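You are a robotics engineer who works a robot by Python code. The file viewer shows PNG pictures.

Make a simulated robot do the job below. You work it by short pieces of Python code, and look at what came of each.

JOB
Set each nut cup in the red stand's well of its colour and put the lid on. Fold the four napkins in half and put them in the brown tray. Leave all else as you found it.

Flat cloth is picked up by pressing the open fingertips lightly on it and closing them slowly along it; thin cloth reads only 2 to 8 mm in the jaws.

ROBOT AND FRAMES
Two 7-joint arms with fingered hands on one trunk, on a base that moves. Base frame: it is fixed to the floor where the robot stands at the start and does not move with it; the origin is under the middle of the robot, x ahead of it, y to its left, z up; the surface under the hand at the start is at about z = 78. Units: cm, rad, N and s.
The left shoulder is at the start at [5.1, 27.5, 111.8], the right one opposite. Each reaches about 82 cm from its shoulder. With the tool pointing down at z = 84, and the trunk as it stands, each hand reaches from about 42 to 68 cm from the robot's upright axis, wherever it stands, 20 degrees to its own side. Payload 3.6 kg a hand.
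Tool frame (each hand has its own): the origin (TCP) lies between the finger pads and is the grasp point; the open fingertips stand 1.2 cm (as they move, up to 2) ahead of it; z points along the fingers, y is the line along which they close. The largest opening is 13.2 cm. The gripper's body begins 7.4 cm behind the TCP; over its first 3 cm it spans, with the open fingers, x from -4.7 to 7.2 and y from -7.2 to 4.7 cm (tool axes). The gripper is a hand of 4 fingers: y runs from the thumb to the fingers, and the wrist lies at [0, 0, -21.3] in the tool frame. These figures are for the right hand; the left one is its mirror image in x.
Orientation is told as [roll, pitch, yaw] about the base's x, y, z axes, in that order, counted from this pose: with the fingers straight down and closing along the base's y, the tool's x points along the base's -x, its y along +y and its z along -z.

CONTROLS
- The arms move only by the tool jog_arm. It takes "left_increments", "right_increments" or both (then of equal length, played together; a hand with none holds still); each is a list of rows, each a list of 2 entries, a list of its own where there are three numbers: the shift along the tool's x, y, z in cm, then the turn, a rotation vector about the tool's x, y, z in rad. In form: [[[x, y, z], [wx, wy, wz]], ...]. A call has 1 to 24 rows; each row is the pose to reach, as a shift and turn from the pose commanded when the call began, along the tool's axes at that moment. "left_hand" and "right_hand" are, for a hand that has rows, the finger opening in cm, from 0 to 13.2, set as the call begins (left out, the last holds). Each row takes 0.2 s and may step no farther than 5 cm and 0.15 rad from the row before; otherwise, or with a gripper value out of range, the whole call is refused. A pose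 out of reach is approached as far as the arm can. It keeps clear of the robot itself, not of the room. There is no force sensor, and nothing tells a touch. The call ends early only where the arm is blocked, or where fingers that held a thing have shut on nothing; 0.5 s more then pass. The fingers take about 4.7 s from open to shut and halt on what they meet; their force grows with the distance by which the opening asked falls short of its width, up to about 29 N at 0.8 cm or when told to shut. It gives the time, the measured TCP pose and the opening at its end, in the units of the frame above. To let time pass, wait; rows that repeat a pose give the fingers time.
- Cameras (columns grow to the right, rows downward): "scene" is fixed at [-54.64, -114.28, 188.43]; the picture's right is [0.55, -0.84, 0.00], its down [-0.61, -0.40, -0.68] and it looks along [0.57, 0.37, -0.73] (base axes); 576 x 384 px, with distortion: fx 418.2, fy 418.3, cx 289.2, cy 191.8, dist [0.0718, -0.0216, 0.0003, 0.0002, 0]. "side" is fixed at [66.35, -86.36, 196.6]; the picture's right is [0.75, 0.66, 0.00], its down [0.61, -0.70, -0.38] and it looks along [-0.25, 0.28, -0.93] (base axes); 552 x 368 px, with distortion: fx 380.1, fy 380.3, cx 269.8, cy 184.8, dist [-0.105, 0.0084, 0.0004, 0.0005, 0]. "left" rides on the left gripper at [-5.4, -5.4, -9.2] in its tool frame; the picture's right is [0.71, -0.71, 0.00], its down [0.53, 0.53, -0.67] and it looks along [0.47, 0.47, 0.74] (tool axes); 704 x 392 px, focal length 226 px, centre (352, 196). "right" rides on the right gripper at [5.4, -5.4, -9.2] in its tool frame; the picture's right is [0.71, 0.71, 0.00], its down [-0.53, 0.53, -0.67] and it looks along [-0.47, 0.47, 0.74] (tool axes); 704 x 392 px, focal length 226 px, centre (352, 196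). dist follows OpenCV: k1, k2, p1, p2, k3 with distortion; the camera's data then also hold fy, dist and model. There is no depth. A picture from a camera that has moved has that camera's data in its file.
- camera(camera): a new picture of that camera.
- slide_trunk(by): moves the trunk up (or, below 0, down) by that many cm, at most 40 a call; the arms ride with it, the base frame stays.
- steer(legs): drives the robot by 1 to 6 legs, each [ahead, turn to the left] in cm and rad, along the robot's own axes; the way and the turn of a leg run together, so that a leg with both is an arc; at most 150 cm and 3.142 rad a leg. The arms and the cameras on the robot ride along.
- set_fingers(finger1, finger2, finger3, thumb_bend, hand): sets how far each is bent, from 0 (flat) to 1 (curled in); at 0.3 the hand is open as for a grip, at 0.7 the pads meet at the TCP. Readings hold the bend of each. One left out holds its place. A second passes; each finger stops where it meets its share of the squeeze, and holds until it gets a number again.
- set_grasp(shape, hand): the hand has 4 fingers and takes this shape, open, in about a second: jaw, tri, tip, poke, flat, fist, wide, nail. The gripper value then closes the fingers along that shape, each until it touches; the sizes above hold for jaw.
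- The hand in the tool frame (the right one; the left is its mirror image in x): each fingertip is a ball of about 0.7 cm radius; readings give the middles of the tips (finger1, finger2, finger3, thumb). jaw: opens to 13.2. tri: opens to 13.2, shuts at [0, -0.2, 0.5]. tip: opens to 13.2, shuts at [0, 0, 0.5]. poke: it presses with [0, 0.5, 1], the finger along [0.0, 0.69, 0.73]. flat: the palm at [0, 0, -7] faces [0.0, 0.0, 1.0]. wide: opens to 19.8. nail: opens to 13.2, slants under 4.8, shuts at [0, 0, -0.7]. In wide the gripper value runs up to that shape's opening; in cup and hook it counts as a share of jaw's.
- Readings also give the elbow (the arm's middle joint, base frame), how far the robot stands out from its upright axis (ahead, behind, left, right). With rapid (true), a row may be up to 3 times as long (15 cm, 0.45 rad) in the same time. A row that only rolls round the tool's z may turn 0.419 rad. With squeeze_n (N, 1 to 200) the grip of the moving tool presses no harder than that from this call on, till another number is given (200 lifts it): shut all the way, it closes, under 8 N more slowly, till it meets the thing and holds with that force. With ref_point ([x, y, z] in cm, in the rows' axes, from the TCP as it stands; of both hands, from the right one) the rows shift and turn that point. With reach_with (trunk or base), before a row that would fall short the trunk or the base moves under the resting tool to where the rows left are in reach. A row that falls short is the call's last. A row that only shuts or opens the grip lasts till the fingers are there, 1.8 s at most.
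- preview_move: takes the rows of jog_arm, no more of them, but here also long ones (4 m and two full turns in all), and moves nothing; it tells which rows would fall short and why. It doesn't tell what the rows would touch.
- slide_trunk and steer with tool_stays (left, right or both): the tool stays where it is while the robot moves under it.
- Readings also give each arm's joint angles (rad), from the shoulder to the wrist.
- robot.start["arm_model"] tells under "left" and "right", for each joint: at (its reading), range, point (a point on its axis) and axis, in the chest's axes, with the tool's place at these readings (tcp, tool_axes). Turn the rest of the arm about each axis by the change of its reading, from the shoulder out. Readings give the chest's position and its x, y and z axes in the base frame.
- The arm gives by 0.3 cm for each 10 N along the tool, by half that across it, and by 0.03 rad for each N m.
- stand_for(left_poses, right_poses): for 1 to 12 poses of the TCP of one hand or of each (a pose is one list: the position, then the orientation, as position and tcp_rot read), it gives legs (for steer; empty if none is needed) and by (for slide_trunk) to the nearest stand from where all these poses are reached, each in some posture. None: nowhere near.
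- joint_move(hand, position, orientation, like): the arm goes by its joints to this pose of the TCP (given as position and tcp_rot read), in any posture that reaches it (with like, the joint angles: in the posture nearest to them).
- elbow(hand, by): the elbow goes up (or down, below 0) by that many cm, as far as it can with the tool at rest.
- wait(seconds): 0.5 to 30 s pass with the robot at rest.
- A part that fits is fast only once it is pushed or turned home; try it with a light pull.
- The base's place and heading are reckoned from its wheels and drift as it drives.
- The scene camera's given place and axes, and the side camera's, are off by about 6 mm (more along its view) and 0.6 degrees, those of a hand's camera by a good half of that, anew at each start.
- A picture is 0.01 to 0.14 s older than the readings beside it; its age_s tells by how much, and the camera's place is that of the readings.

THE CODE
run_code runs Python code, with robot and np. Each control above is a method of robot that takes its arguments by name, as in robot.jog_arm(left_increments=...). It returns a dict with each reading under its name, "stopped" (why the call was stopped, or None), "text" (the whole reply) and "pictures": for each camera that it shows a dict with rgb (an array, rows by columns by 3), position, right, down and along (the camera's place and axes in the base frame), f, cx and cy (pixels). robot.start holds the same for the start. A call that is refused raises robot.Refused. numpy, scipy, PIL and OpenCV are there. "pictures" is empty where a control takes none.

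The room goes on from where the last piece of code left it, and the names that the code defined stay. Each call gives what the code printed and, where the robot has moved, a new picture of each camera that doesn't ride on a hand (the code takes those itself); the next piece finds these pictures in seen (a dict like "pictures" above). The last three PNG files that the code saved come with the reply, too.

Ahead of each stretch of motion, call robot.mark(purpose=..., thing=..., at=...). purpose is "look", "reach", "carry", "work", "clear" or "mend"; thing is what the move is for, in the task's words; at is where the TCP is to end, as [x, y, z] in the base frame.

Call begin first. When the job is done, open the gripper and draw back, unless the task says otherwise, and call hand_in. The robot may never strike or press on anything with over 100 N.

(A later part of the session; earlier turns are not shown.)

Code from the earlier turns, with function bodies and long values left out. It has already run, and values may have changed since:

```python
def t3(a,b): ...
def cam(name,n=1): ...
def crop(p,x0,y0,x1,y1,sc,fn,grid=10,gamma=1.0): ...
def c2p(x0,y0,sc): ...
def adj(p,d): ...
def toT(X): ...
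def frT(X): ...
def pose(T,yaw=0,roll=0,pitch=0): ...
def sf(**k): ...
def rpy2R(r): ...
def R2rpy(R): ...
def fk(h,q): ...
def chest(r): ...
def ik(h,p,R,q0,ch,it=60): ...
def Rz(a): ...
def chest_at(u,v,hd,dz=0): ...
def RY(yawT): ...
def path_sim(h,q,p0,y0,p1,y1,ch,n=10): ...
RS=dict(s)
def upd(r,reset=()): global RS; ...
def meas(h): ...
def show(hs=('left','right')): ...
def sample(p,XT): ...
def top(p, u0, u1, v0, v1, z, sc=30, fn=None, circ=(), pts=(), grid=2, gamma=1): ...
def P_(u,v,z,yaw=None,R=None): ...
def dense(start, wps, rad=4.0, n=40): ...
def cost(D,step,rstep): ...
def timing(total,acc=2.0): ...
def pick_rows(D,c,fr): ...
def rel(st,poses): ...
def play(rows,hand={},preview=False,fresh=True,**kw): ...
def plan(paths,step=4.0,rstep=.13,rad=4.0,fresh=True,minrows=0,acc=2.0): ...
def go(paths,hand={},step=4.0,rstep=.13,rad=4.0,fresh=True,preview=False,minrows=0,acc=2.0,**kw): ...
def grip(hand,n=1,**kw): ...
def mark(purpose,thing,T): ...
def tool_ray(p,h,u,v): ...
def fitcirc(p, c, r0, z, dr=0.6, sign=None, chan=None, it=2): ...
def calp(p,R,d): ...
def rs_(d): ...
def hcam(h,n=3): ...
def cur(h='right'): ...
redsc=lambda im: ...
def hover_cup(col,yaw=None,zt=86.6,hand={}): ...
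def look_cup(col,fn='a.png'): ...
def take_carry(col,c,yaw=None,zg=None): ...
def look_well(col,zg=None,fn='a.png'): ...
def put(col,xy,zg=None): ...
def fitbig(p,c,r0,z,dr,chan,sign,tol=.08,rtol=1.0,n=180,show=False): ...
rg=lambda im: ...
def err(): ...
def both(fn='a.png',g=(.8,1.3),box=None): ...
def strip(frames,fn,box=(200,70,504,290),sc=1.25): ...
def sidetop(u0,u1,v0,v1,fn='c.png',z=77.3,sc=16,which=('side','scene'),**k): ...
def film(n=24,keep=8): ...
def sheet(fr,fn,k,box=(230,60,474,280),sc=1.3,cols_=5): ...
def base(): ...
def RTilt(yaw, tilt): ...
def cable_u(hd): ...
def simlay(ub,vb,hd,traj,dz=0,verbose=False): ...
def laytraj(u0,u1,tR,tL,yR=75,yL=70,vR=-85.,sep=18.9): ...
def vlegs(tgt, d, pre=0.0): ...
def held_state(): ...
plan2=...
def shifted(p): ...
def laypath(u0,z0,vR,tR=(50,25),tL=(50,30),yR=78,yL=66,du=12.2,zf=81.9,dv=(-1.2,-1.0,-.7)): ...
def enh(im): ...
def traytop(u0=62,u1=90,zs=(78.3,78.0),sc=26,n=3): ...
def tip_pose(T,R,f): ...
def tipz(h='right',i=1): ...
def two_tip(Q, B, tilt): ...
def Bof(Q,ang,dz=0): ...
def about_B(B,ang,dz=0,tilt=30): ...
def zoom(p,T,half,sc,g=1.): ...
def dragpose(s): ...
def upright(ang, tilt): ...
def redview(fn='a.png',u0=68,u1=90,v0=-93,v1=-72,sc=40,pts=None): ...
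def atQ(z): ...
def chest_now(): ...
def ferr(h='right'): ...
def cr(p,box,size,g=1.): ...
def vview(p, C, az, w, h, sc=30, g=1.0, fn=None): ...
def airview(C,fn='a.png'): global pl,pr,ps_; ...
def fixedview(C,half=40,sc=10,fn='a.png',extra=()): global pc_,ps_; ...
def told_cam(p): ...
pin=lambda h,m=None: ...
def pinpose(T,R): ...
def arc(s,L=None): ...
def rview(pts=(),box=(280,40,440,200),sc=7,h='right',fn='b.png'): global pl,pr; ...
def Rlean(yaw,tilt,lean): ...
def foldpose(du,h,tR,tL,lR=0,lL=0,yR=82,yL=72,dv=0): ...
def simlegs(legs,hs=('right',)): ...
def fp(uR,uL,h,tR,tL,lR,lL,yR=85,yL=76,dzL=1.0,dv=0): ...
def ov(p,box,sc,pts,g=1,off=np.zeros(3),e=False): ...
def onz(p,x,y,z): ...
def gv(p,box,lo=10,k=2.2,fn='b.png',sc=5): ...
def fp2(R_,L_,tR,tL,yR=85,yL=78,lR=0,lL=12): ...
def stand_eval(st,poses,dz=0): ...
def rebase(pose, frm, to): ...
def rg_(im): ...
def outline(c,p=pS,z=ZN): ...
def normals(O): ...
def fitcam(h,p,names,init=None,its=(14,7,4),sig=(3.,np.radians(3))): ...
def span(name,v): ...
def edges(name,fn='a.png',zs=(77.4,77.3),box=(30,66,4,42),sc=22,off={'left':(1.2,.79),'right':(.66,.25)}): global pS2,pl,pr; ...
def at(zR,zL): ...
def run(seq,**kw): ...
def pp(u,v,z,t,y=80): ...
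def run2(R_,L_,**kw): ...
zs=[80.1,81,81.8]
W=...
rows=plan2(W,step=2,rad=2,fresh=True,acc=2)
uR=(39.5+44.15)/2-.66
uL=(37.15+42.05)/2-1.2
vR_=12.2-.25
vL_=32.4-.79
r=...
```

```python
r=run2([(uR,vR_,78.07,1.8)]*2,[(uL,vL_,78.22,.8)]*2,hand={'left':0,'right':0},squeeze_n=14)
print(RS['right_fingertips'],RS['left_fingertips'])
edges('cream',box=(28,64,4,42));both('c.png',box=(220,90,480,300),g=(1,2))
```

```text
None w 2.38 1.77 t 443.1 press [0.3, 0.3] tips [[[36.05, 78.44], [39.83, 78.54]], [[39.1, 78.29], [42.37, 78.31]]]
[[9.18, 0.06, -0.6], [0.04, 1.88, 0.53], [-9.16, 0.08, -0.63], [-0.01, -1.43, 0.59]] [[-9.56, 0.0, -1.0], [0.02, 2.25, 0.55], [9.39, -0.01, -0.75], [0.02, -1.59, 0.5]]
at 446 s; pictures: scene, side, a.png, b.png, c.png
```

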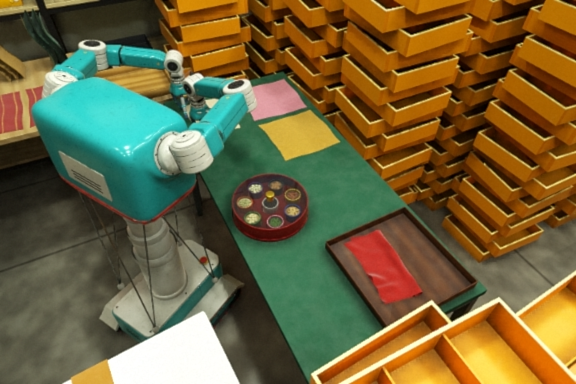

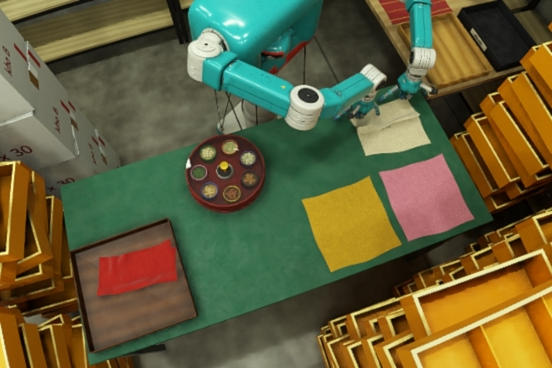

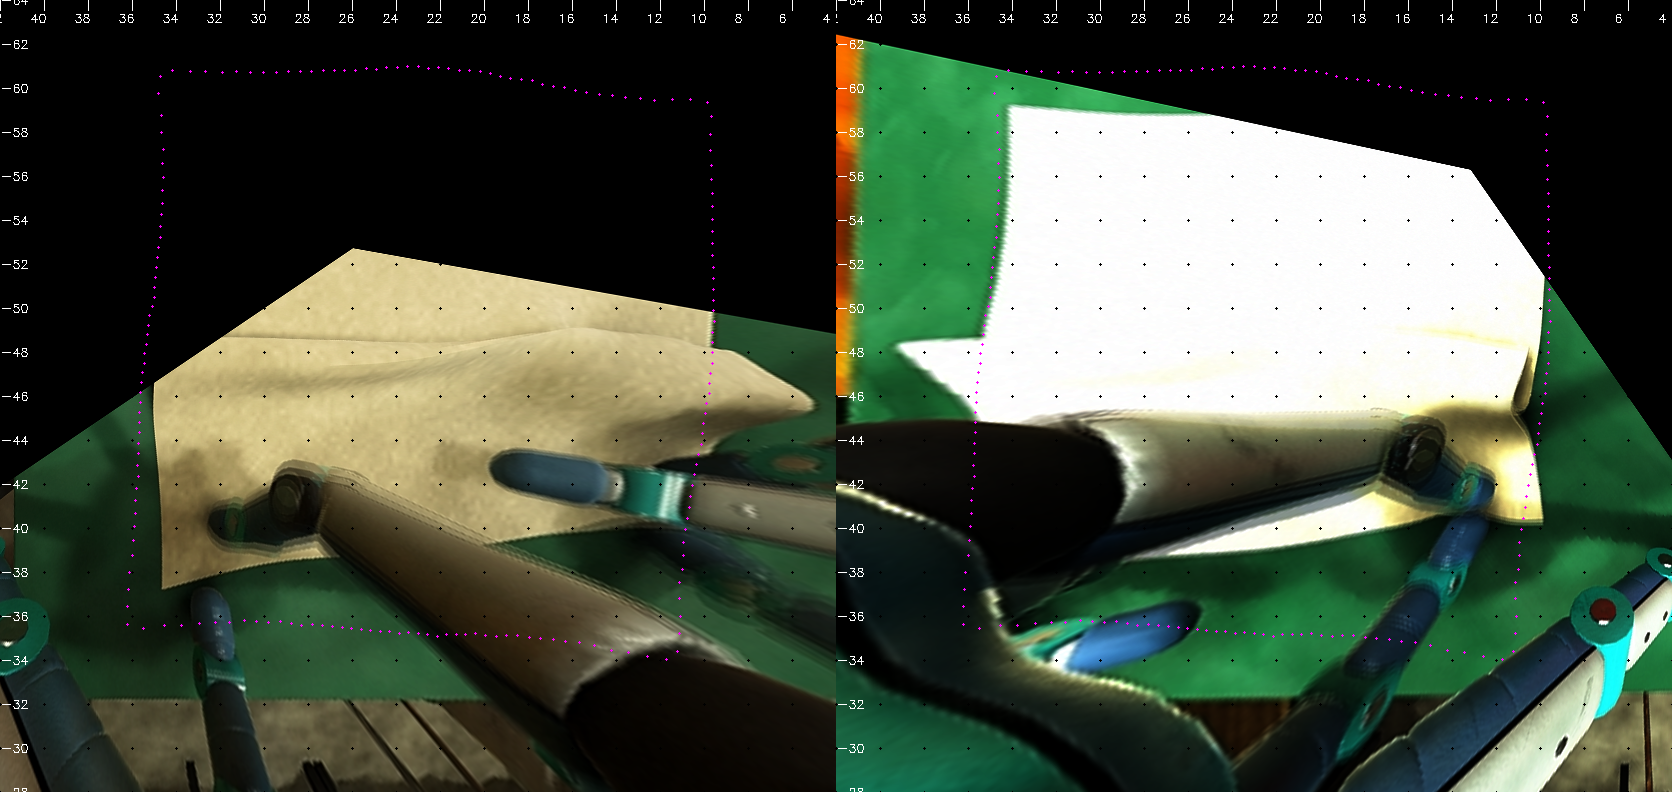

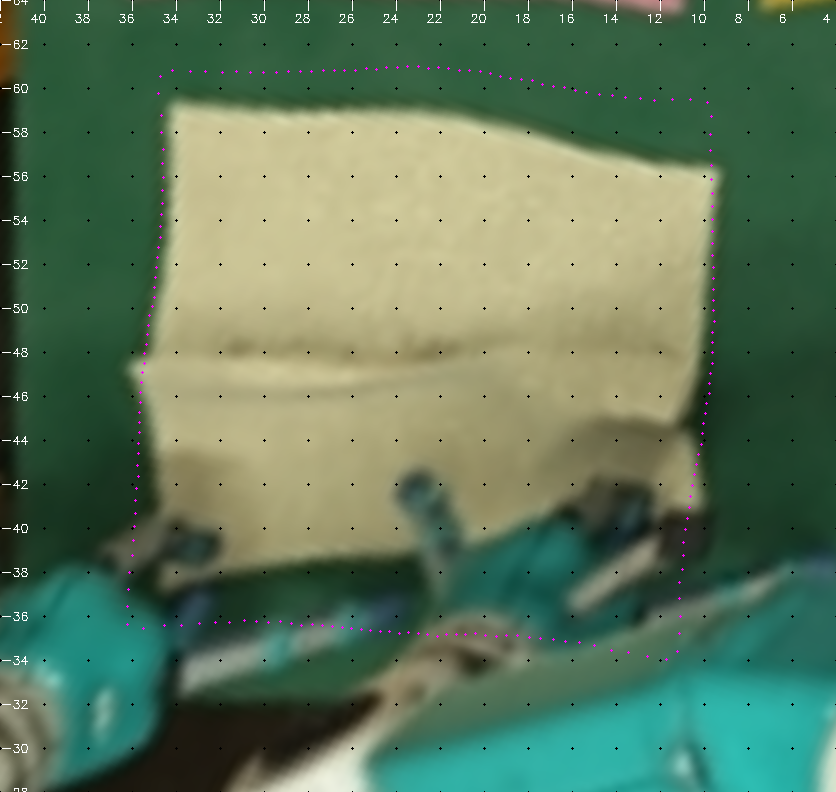

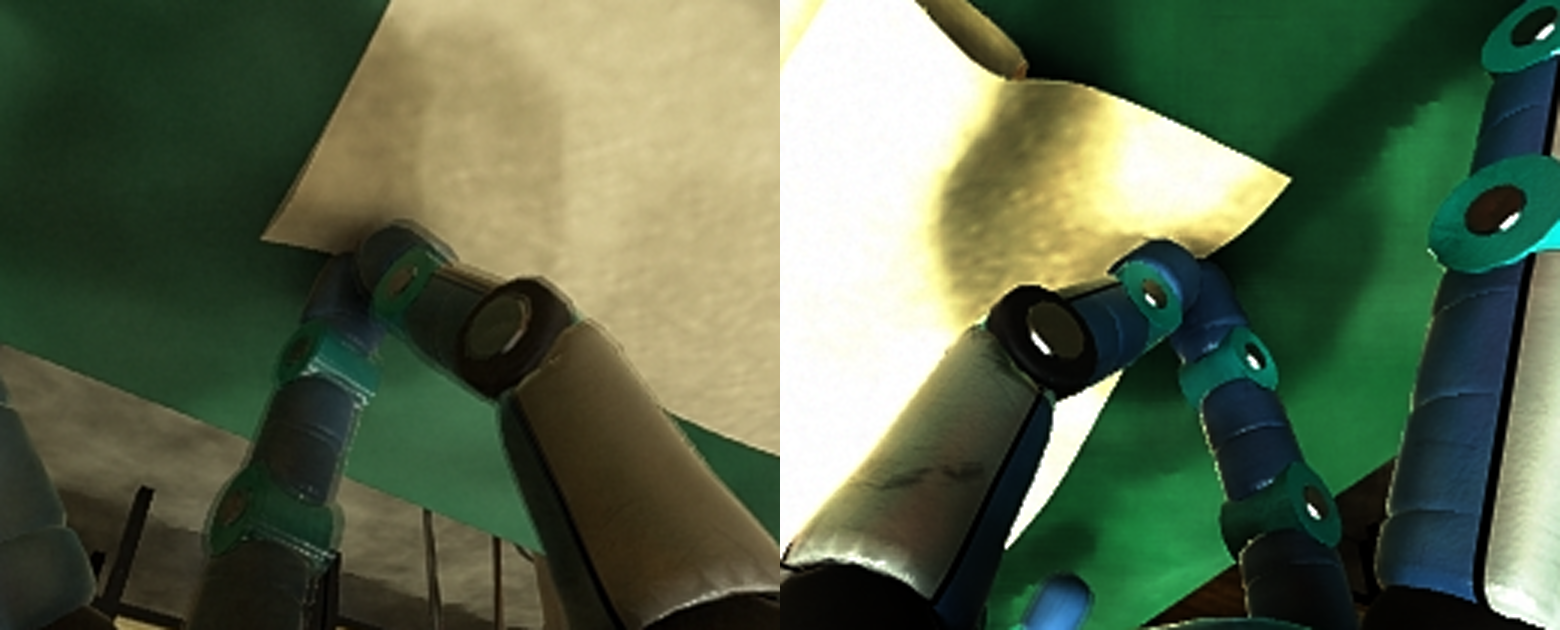

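```python
uR=(39.6+44.1)/2-.66;uL=(37.2+42.1)/2-1.2
r=run2([(uR,vR_,78.6,1),(uR,vR_,78.9,.5)],[(uL,vL_,78.7,0),(uL,vL_,79.0,-.5)])
r=run2([(uR,vR_,78.9,0)]*2,[(uL,vL_,79.0,-1.2)]*2,hand={'left':3.6,'right':3.2})
if min(RS['left_width'],RS['right_width'])<2.9: r=run2([(uR,vR_,78.9,0)]*2,[(uL,vL_,79.0,-1.2)]*2)
r=run2([(uR,vR_,78.4,-.2),(uR,vR_,78.02,-.2)],[(uL,vL_,78.5,-1.4),(uL,vL_,78.15,-1.4)])
print(RS['right_fingertips'],RS['left_fingertips']);ferr('left');ferr('right')
both('c.png',box=(220,90,480,300),g=(1,2))
```

```text
None w 0.0 0.0 t 448.8 press [0.04, 0.1] tips [[[37.68, 78.56], [38.2, 79.2]], [[40.48, 78.63], [41.16, 78.83]]]
None w 3.3 3.23 t 449.8 press [0.0, 0.07] tips [[[36.08, 79.03], [40.69, 78.93]], [[38.86, 78.94], [43.48, 78.99]]]
None w 3.54 3.2 t 450.4 press [0.32, 0.28] tips [[[36.21, 78.49], [40.96, 78.49]], [[38.89, 78.28], [43.3, 78.33]]]
[[9.15, -0.07, -0.58], [0.03, 2.34, 0.53], [-9.58, -0.01, -0.95], [0.09, -2.14, 0.46]] [[-9.48, 0.04, -0.76], [0.01, 2.4, 0.52], [9.57, -0.01, -0.9], [0.05, -2.43, 0.44]]
tips [[40.18, 40.96, 79.78], [36.21, 32.03, 78.49], [36.96, 22.19, 79.82], [40.96, 31.16, 78.49]] err [0.12 0.02 0.32] [ 0.43 -0.28 -0.11]
tips [[39.71, 2.95, 79.33], [38.89, 12.35, 78.28], [42.86, 21.41, 79.8], [43.3, 11.53, 78.33]] err [0.01 0.03 0.28] [-0.09 -0.29 -0.17]
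at 450 s; pictures: scene, side, c.png
```

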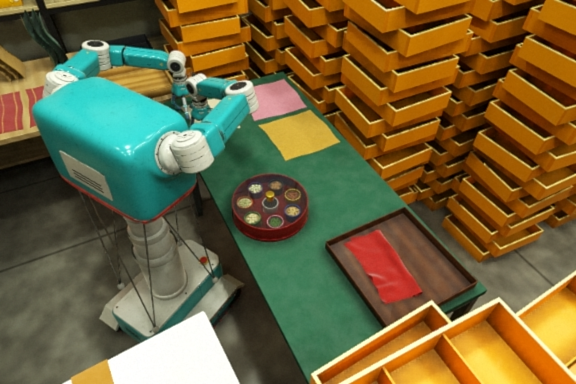

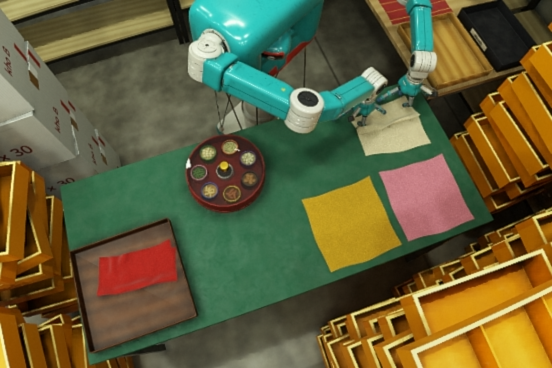

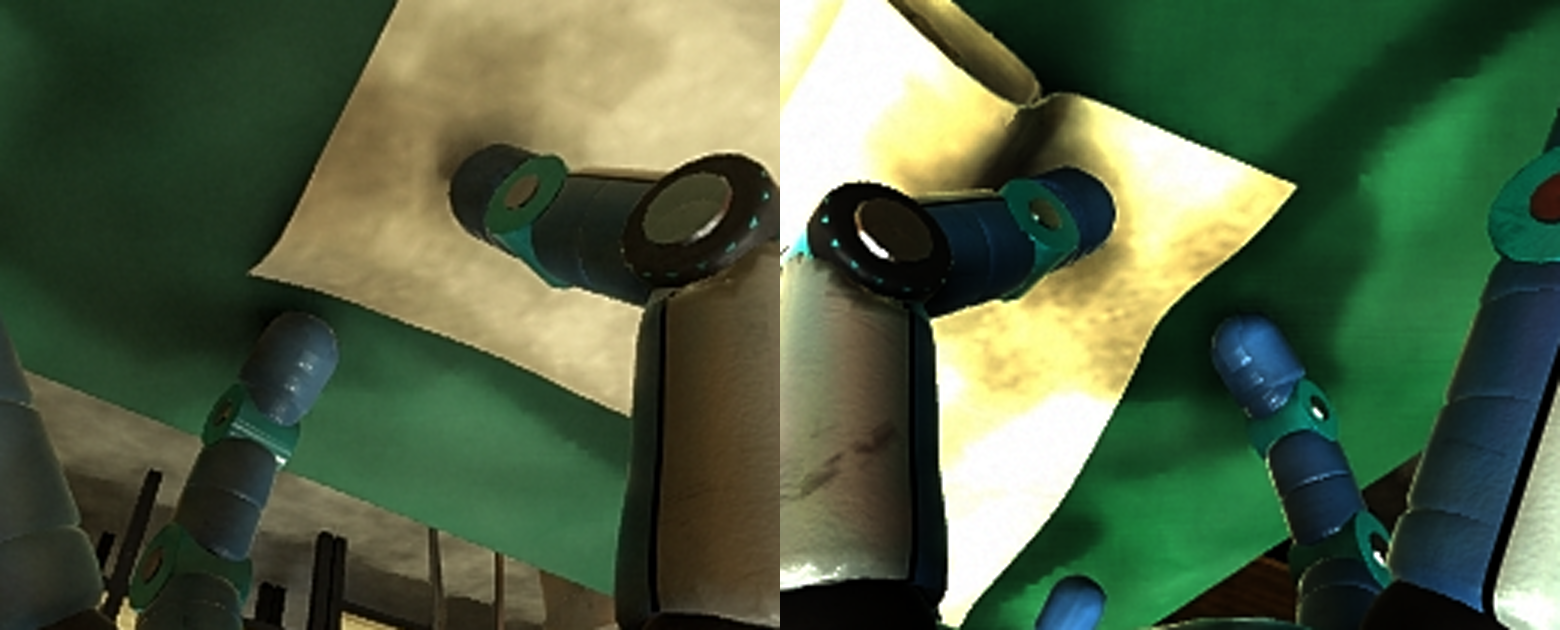

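```python
import inspect
show()
```

```text
t 450.4 base [  7.22 -14.68] 30.7 chest [0.47, -16.24, 109.09] [0.9986, 0.0075, -0.0532]
left [38.58 31.62 78.97] [ 0.97 -0.29 80.11] w 3.54 elbow [ 11.51  39.89 105.22] q [1.22, 0.888, -1.246, 1.578, -1.724, 1.436, 0.225]
right [41.21 11.98 78.8 ] [ 0.29 -0.29 80.16] w 3.2 elbow [ 49.18 -14.57 108.89] q [1.618, 0.192, -1.583, 1.319, -1.529, 1.253, 2.138]
at 450 s; pictures: none, as the robot has not moved
```

```python
print(RS['left_fingertips'],RS['right_fingertips'])
print([k for k in RS])
both('c.png',box=(220,90,480,300),g=(1,2))
edges('cream',box=(28,64,4,42))
```

```text
[[-9.48, 0.04, -0.76], [0.01, 2.4, 0.52], [9.57, -0.01, -0.9], [0.05, -2.43, 0.44]] [[9.15, -0.07, -0.58], [0.03, 2.34, 0.53], [-9.58, -0.01, -0.95], [0.09, -2.14, 0.46]]
['stopped', 'text', 'clock', 'left_position', 'left_tcp_rot', 'left_width', 'left_shape', 'left_bend', 'left_fingertips', 'left_joint angles', 'left_elbow', 'right_position', 'right_tcp_rot', 'right_width', 'right_shape', 'right_bend', 'right_fingertips', 'right_joint angles', 'right_elbow', 'trunk travel left (down, up)', 'robot x, y, heading', 'stands out', 'chest position', 'chest axes', 'pictures', 'arm_model', "left joints allow a turn about the tool's z of", "right joints allow a turn about the tool's z of", 'stopped in row 6 (right hand)', 'stopped in row 2 (right hand)', 'stopped in row 1 (left hand)', 'cut short', 'stopped in row 4 (right hand)', 'stopped in row 3 (left hand)', 'taken', 'stopped in row 4 (left hand)', 'stopped in row 3 (right hand)']
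at 450 s; pictures: c.png, a.png, b.png
```

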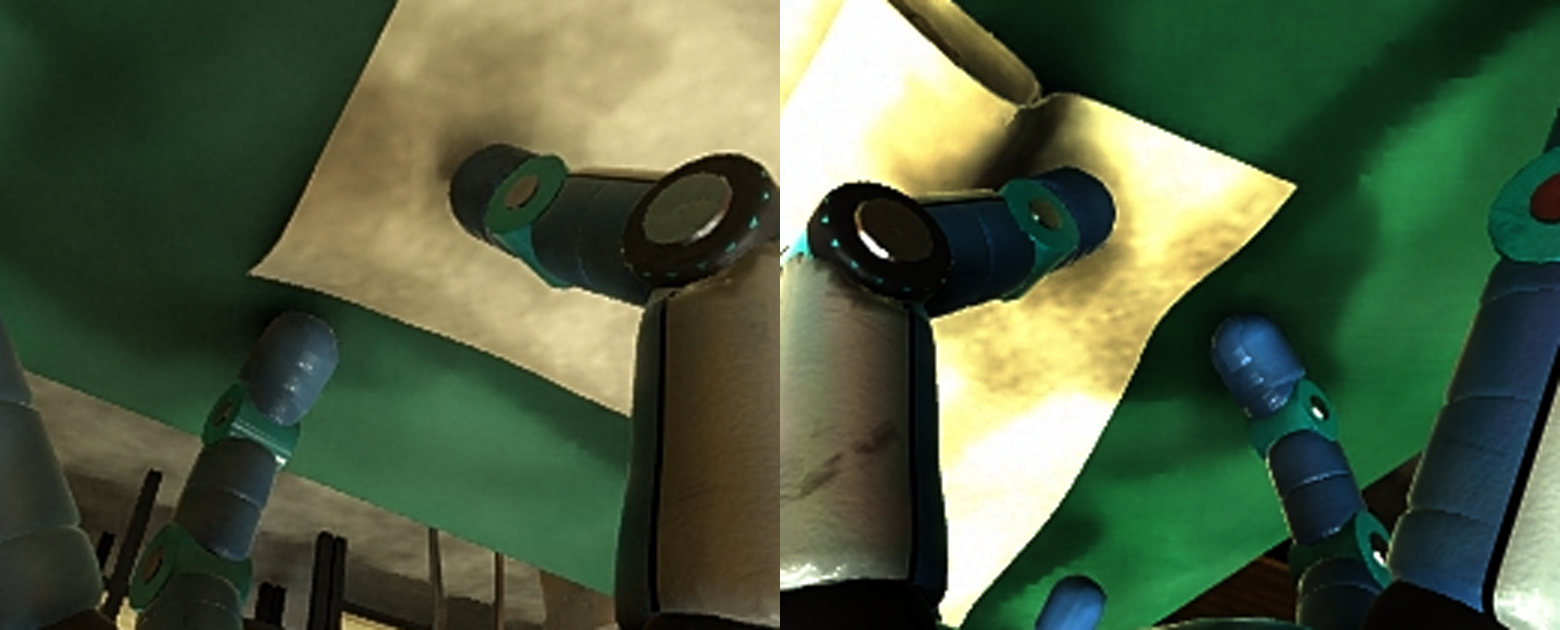

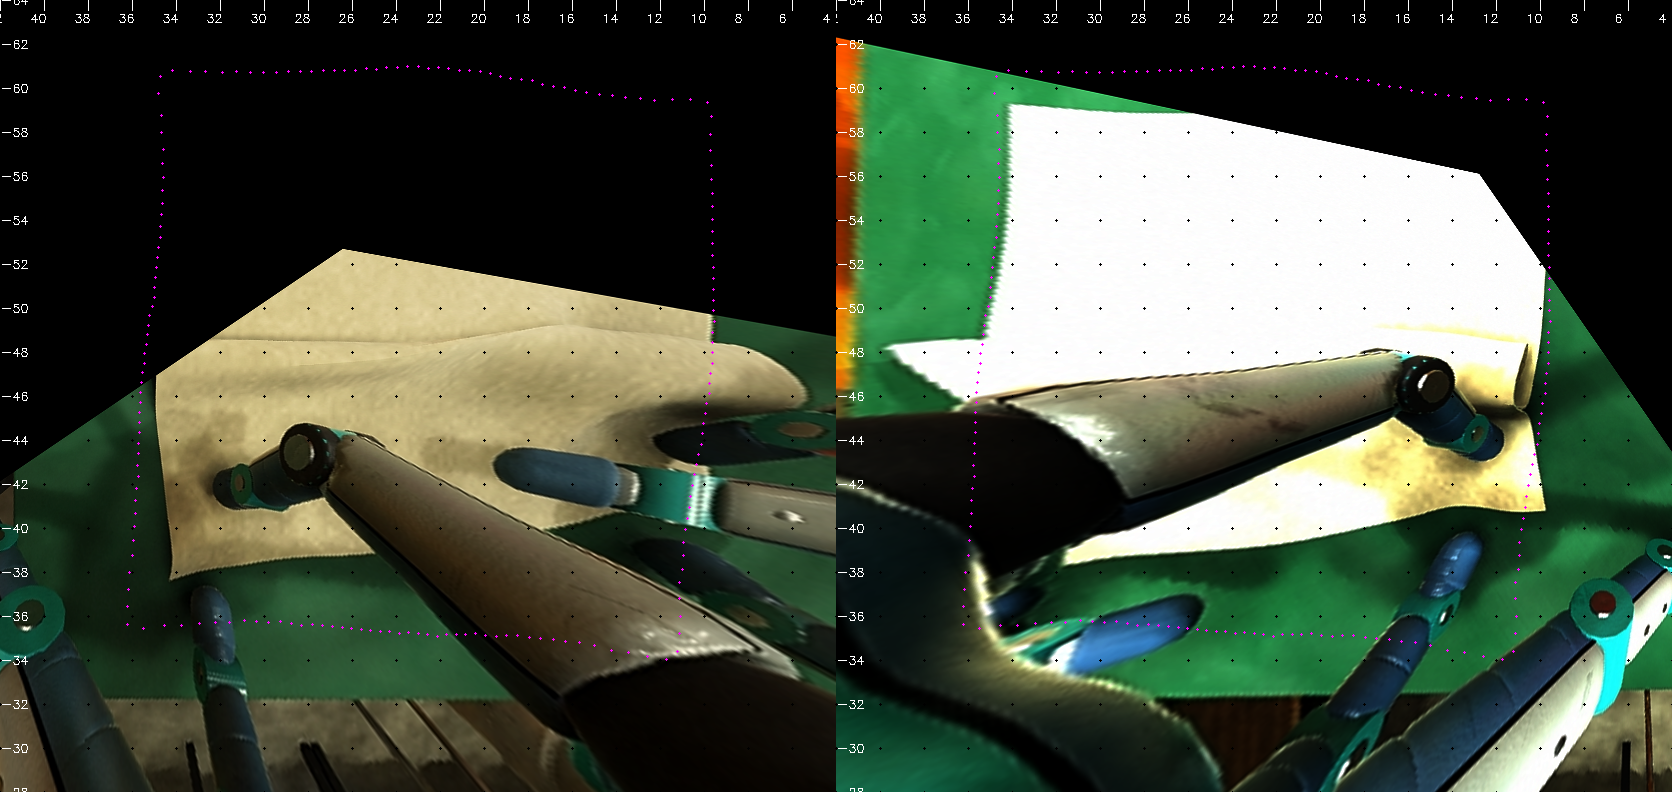

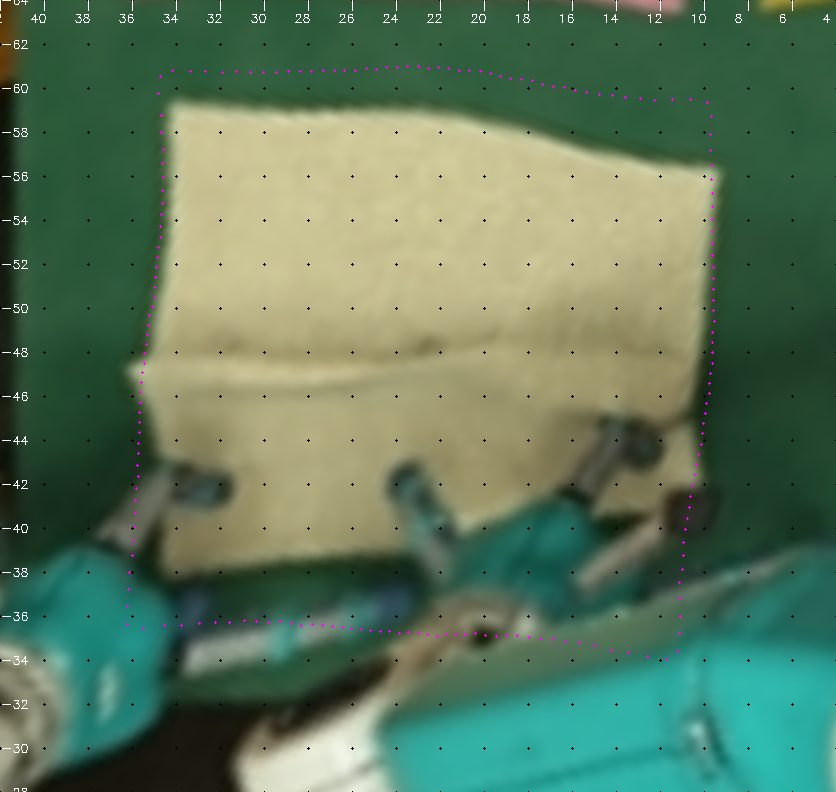

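```python
mark('reach','cream napkin',[uL,vL_,78.6])
run2([(uR,vR_,78.02,-.2)]*2,[(uL,vL_,78.15,-1.4)]*2,hand={'left':0,'right':0},squeeze_n=29)
both('c.png',box=(220,90,480,300),g=(1,2))
print(RS['left_fingertips'],RS['right_fingertips'],RS['left_bend'],RS['right_bend'])
```

```text
None w 0.0 0.0 t 454.6 press [0.42, 0.39] tips [[[38.93, 78.44], [39.55, 78.56]], [[41.39, 78.22], [42.03, 78.43]]]
[[-8.25, 0.02, 0.17], [-0.07, -0.32, 0.63], [8.36, 0.05, 0.04], [-0.03, -0.95, 0.5]] [[8.04, 0.07, 0.02], [0.05, -0.21, 0.69], [-8.0, 0.01, 0.11], [-0.04, -0.84, 0.48]] [0.19, 0.72, 0.19, 0.68] [0.22, 0.71, 0.22, 0.68]
at 455 s; pictures: scene, side, c.png
```

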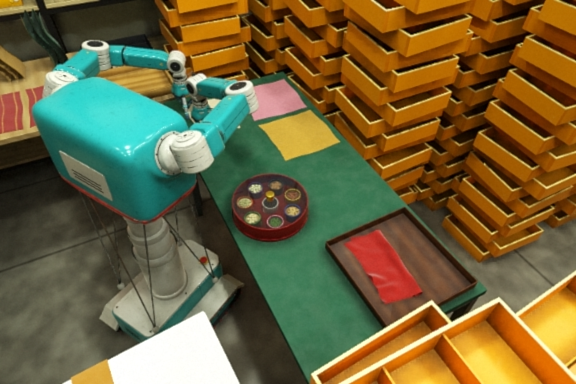

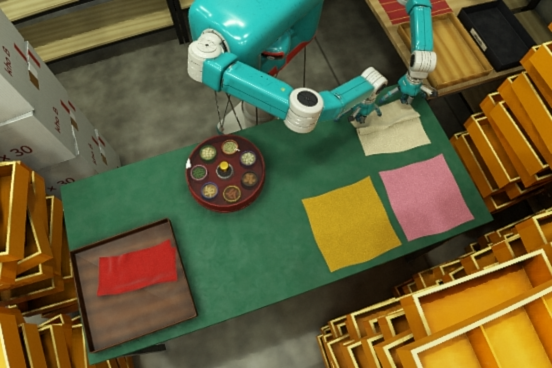

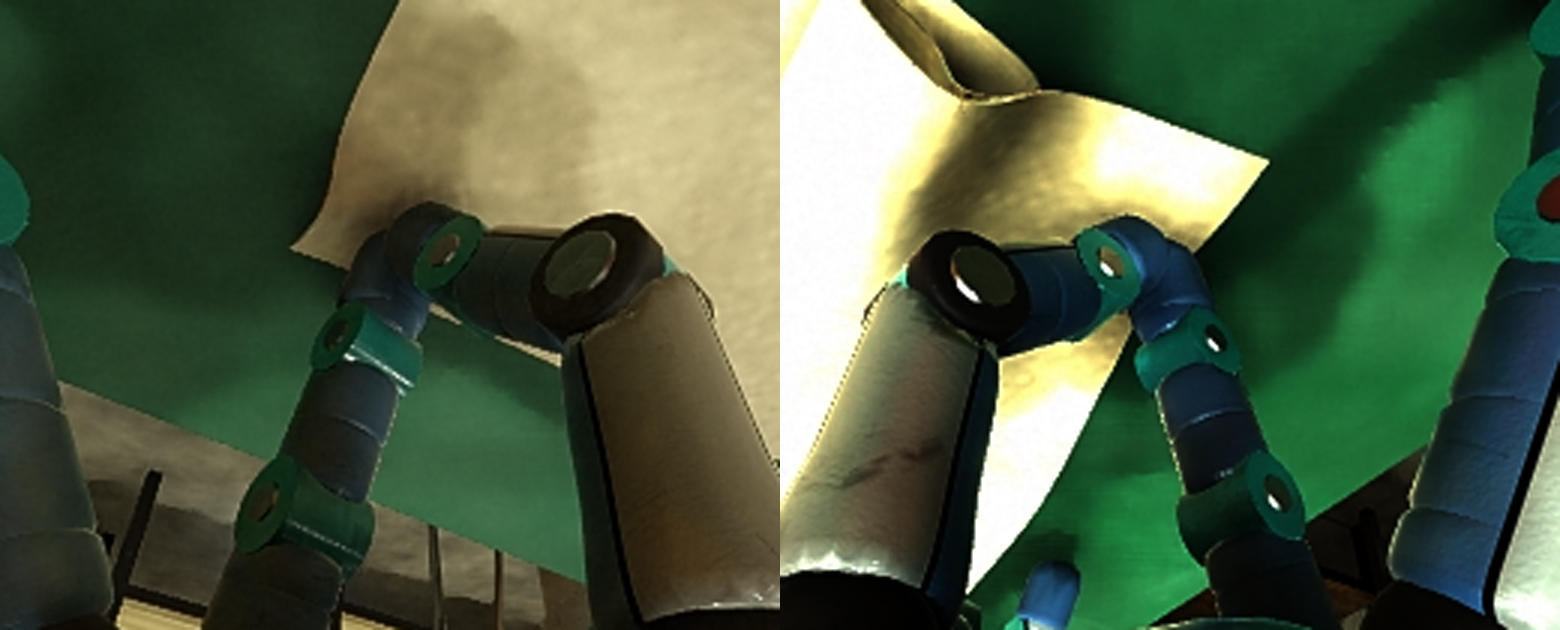

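```python
show();ferr('left');ferr('right')
both('c.png',box=(280,120,420,240),g=(.7,1.2))
edges('cream',box=(28,64,4,42))
```

```text
t 454.6 base [  7.22 -14.68] 30.7 chest [0.43, -16.26, 109.08] [0.9986, 0.0075, -0.0529]
left [38.62 31.56 79.07] [ 0.92 -0.29 79.99] w 0.0 elbow [ 11.65  39.85 105.19] q [1.222, 0.888, -1.246, 1.578, -1.724, 1.438, 0.225]
right [41.2  11.94 78.91] [ 0.29 -0.17 80.16] w 0.0 elbow [ 49.17 -14.58 108.99] q [1.62, 0.194, -1.583, 1.321, -1.529, 1.257, 2.138]
tips [[40.03, 39.69, 78.94], [38.93, 31.58, 78.44], [37.11, 23.34, 78.99], [39.55, 31.43, 78.56]] err [ 0.15 -0.04  0.42] [ 0.48 -0.29  0.  ]
tips [[39.75, 4.03, 78.87], [41.39, 11.86, 78.22], [42.55, 19.82, 78.82], [42.03, 11.84, 78.43]] err [ 0.   -0.01  0.39] [-0.09 -0.17 -0.17]
at 455 s; pictures: c.png, a.png, b.png
```

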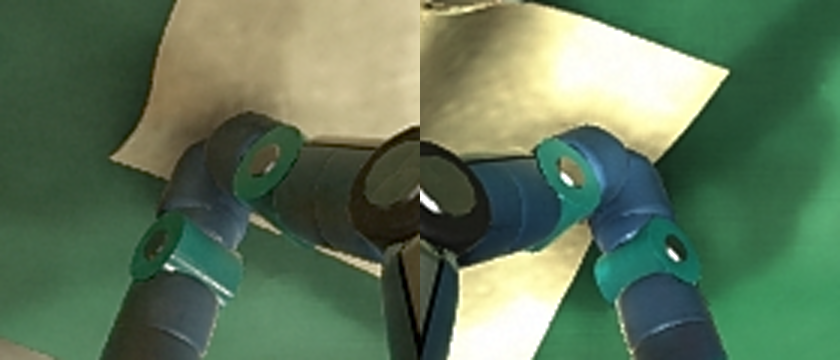

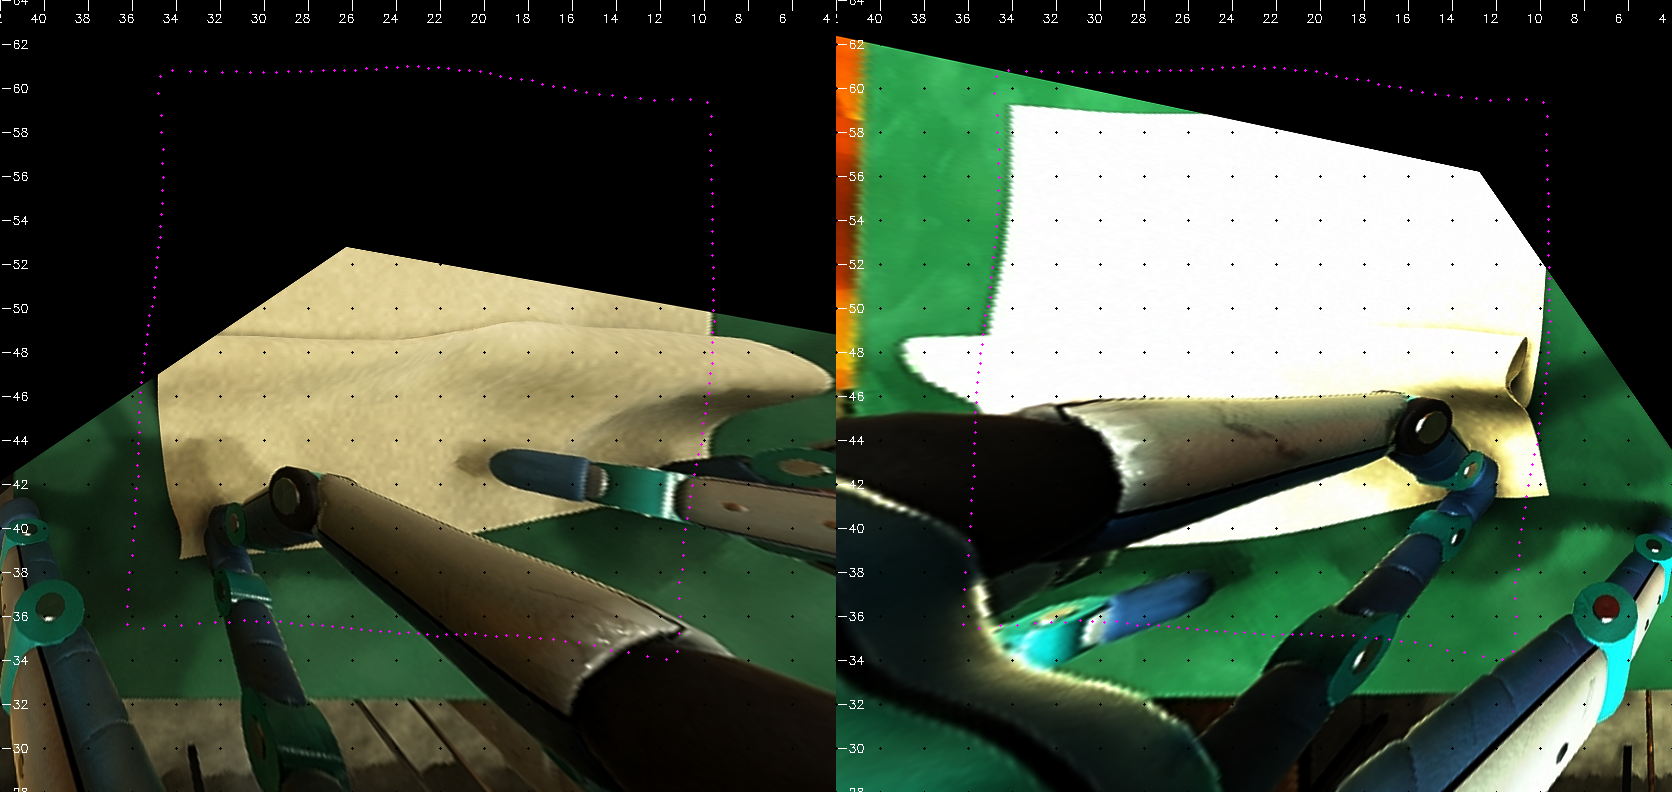

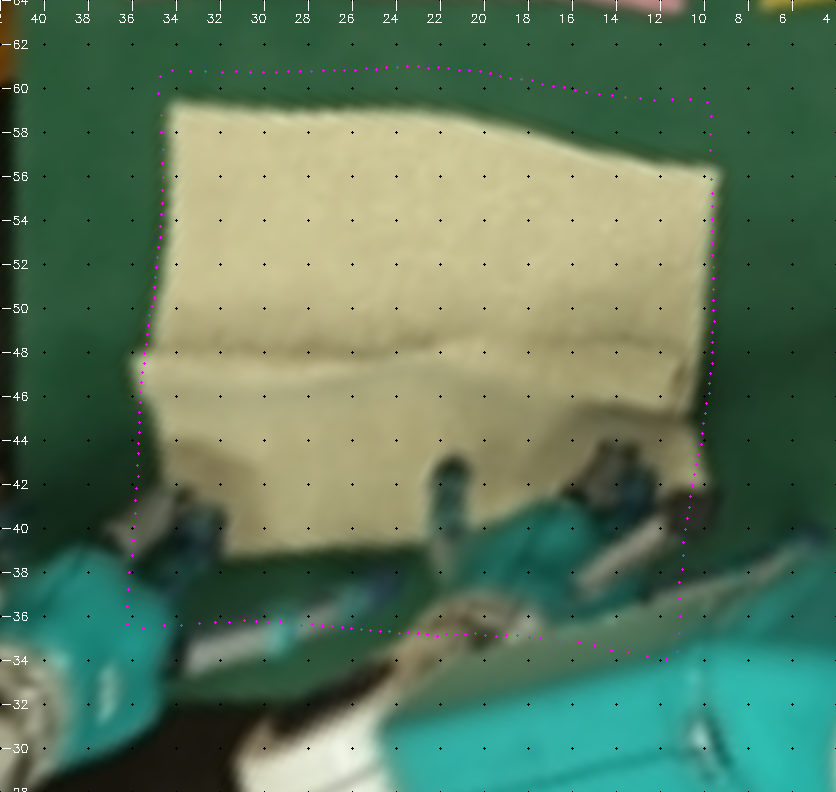

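```python
import time
fs=[.1,.3,.55,.8,.95,1.]
R_=[(uR-4.8*f,vR_-.3*f,78.1,-.2) for f in fs];L_=[(uL-1.8*f,vL_+.3*f,78.27,-1.4) for f in fs]
r=play({'right':[pp(*x) for x in R_],'left':[pp(*x) for x in L_]},fresh=False,preview=True)
if 'every row' in r['text']:
    mark('mend','cream napkin',[uL-1.8,vL_+.3,78.7])
    run2(R_,L_)
    both('c.png',box=(220,90,480,300),g=(1,2))
    edges('cream',box=(28,64,4,42))
```

```text
every row is in reach
None w 0.0 0.0 t 456.2 press [0.31, 0.3] tips [[[37.28, 78.45], [37.89, 78.57]], [[36.72, 78.21], [37.36, 78.42]]]
at 456 s; pictures: scene, side, c.png, a.png, b.png
```

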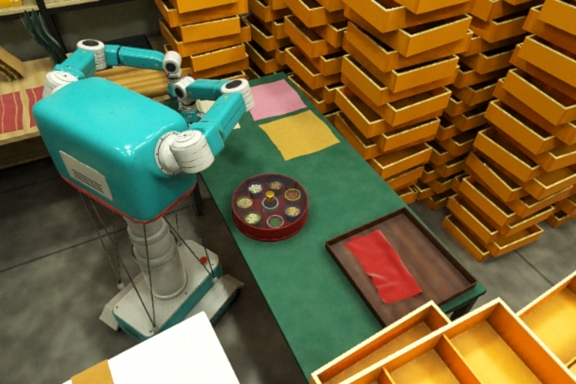

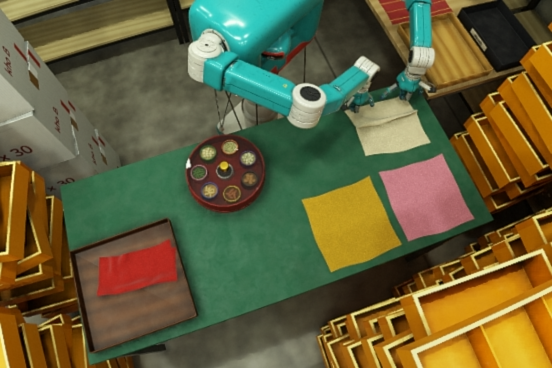

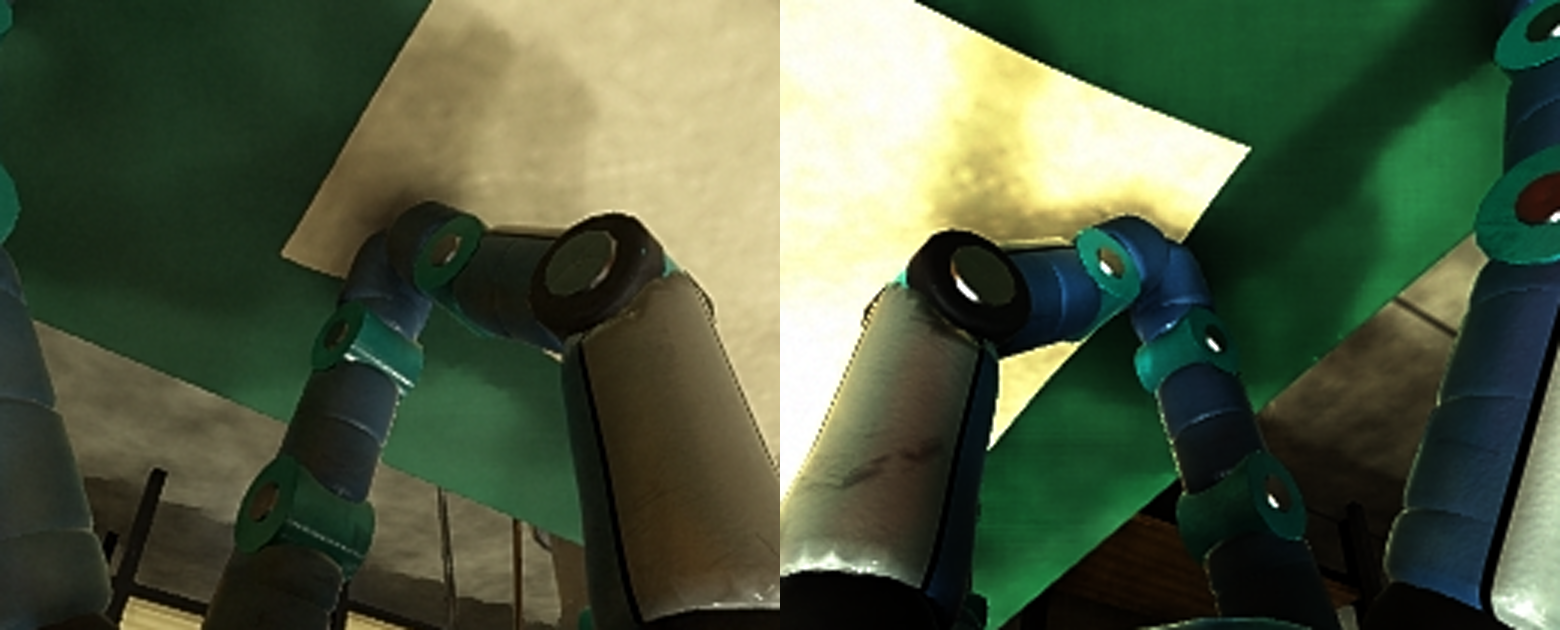

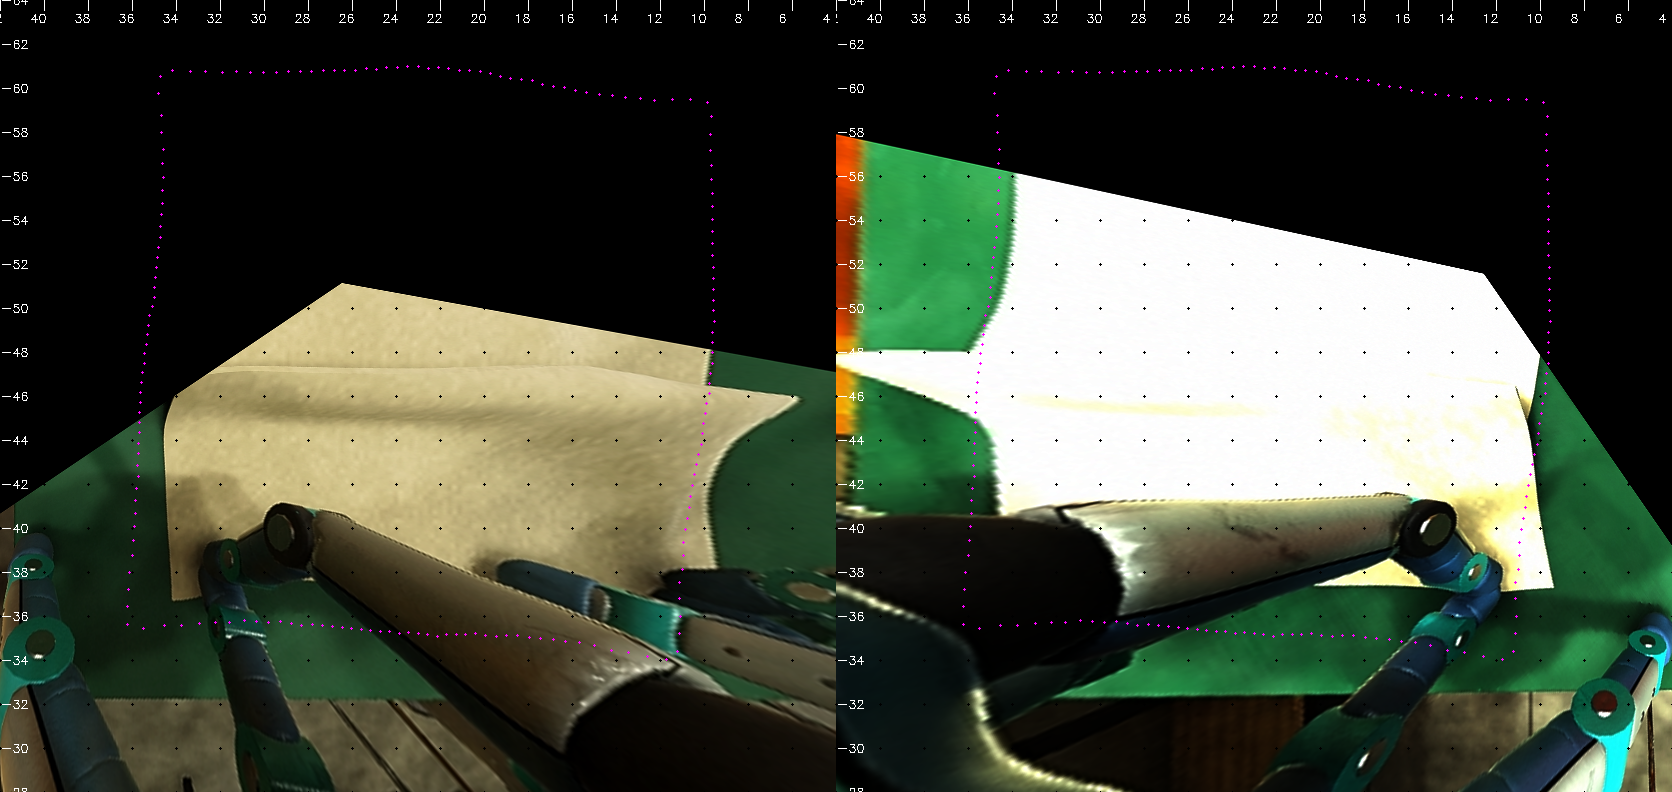

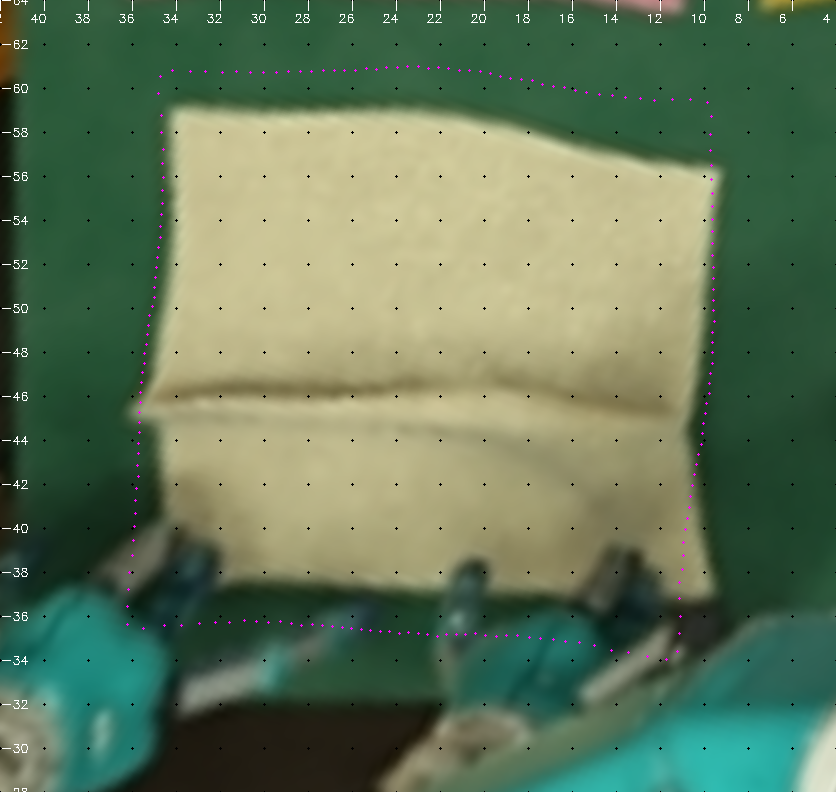

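```python
u0R,v0R,u0L,v0L=uR-4.8,vR_-.3,uL-1.8,vL_+.3
uR,vR_,uL,vL_=40.5,12.15,39.62,31.33
ss=[0,.05,.2,.45,.7,.9,1,1];zz=[.9,1.5,1.8,1.9,1.9,1.7,1.2,.6]
R_=[(u0R+(uR-u0R)*s,v0R+(vR_-v0R)*s,78.1+z,-.2+.2*s) for s,z in zip(ss,zz)]
L_=[(u0L+(uL-u0L)*s,v0L+(vL_-v0L)*s,78.27+z,-1.4+.9*s) for s,z in zip(ss,zz)]
mark('reach','cream napkin',[uL,vL_,78.6])
run2(R_,L_,hand={'left':4.6,'right':4.6})
show();ferr('left');ferr('right');print(RS['left_fingertips'],RS['right_fingertips'],RS['left_bend'],RS['right_bend'])
edges('cream',box=(28,64,4,42))
```

```text
None w 4.59 4.59 t 458.3 press [0.0, 0.02] tips [[[36.69, 78.8], [42.6, 78.75]], [[37.58, 78.75], [43.25, 78.68]]]
t 458.3 base [  7.22 -14.68] 30.7 chest [0.52, -16.21, 109.08] [0.9985, 0.0074, -0.0538]
left [39.61 31.32 79.37] [ 0.23 -0.17 80.11] w 4.59 elbow [ 12.21  39.48 105.2 ] q [1.234, 0.867, -1.241, 1.555, -1.724, 1.436, 0.223]
right [40.49 12.12 79.22] [ 0.    0.   80.16] w 4.59 elbow [ 48.89 -14.28 109.21] q [1.63, 0.182, -1.58, 1.328, -1.527, 1.265, 2.161]
tips [[41.25, 40.76, 80.28], [36.69, 31.88, 78.8], [37.98, 21.82, 80.33], [42.6, 30.79, 78.75]] err [-0.01 -0.01  0.  ] [ 0.27 -0.17 -0.11]
tips [[38.92, 2.78, 79.94], [37.58, 12.6, 78.75], [42.08, 21.24, 79.9], [43.25, 11.59, 78.68]] err [-0.01 -0.03  0.02] [ 0.    0.   -0.16]
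[[-9.59, 0.01, -0.88], [-0.05, 2.97, 0.58], [9.63, -0.02, -0.99], [0.01, -3.04, 0.61]] [[9.47, -0.05, -0.72], [0.02, 2.95, 0.47], [-9.26, -0.01, -0.68], [0.05, -2.81, 0.54]] [0.05, 0.56, 0.06, 0.56] [0.07, 0.56, 0.09, 0.56]
at 458 s; pictures: scene, side, a.png, b.png
```

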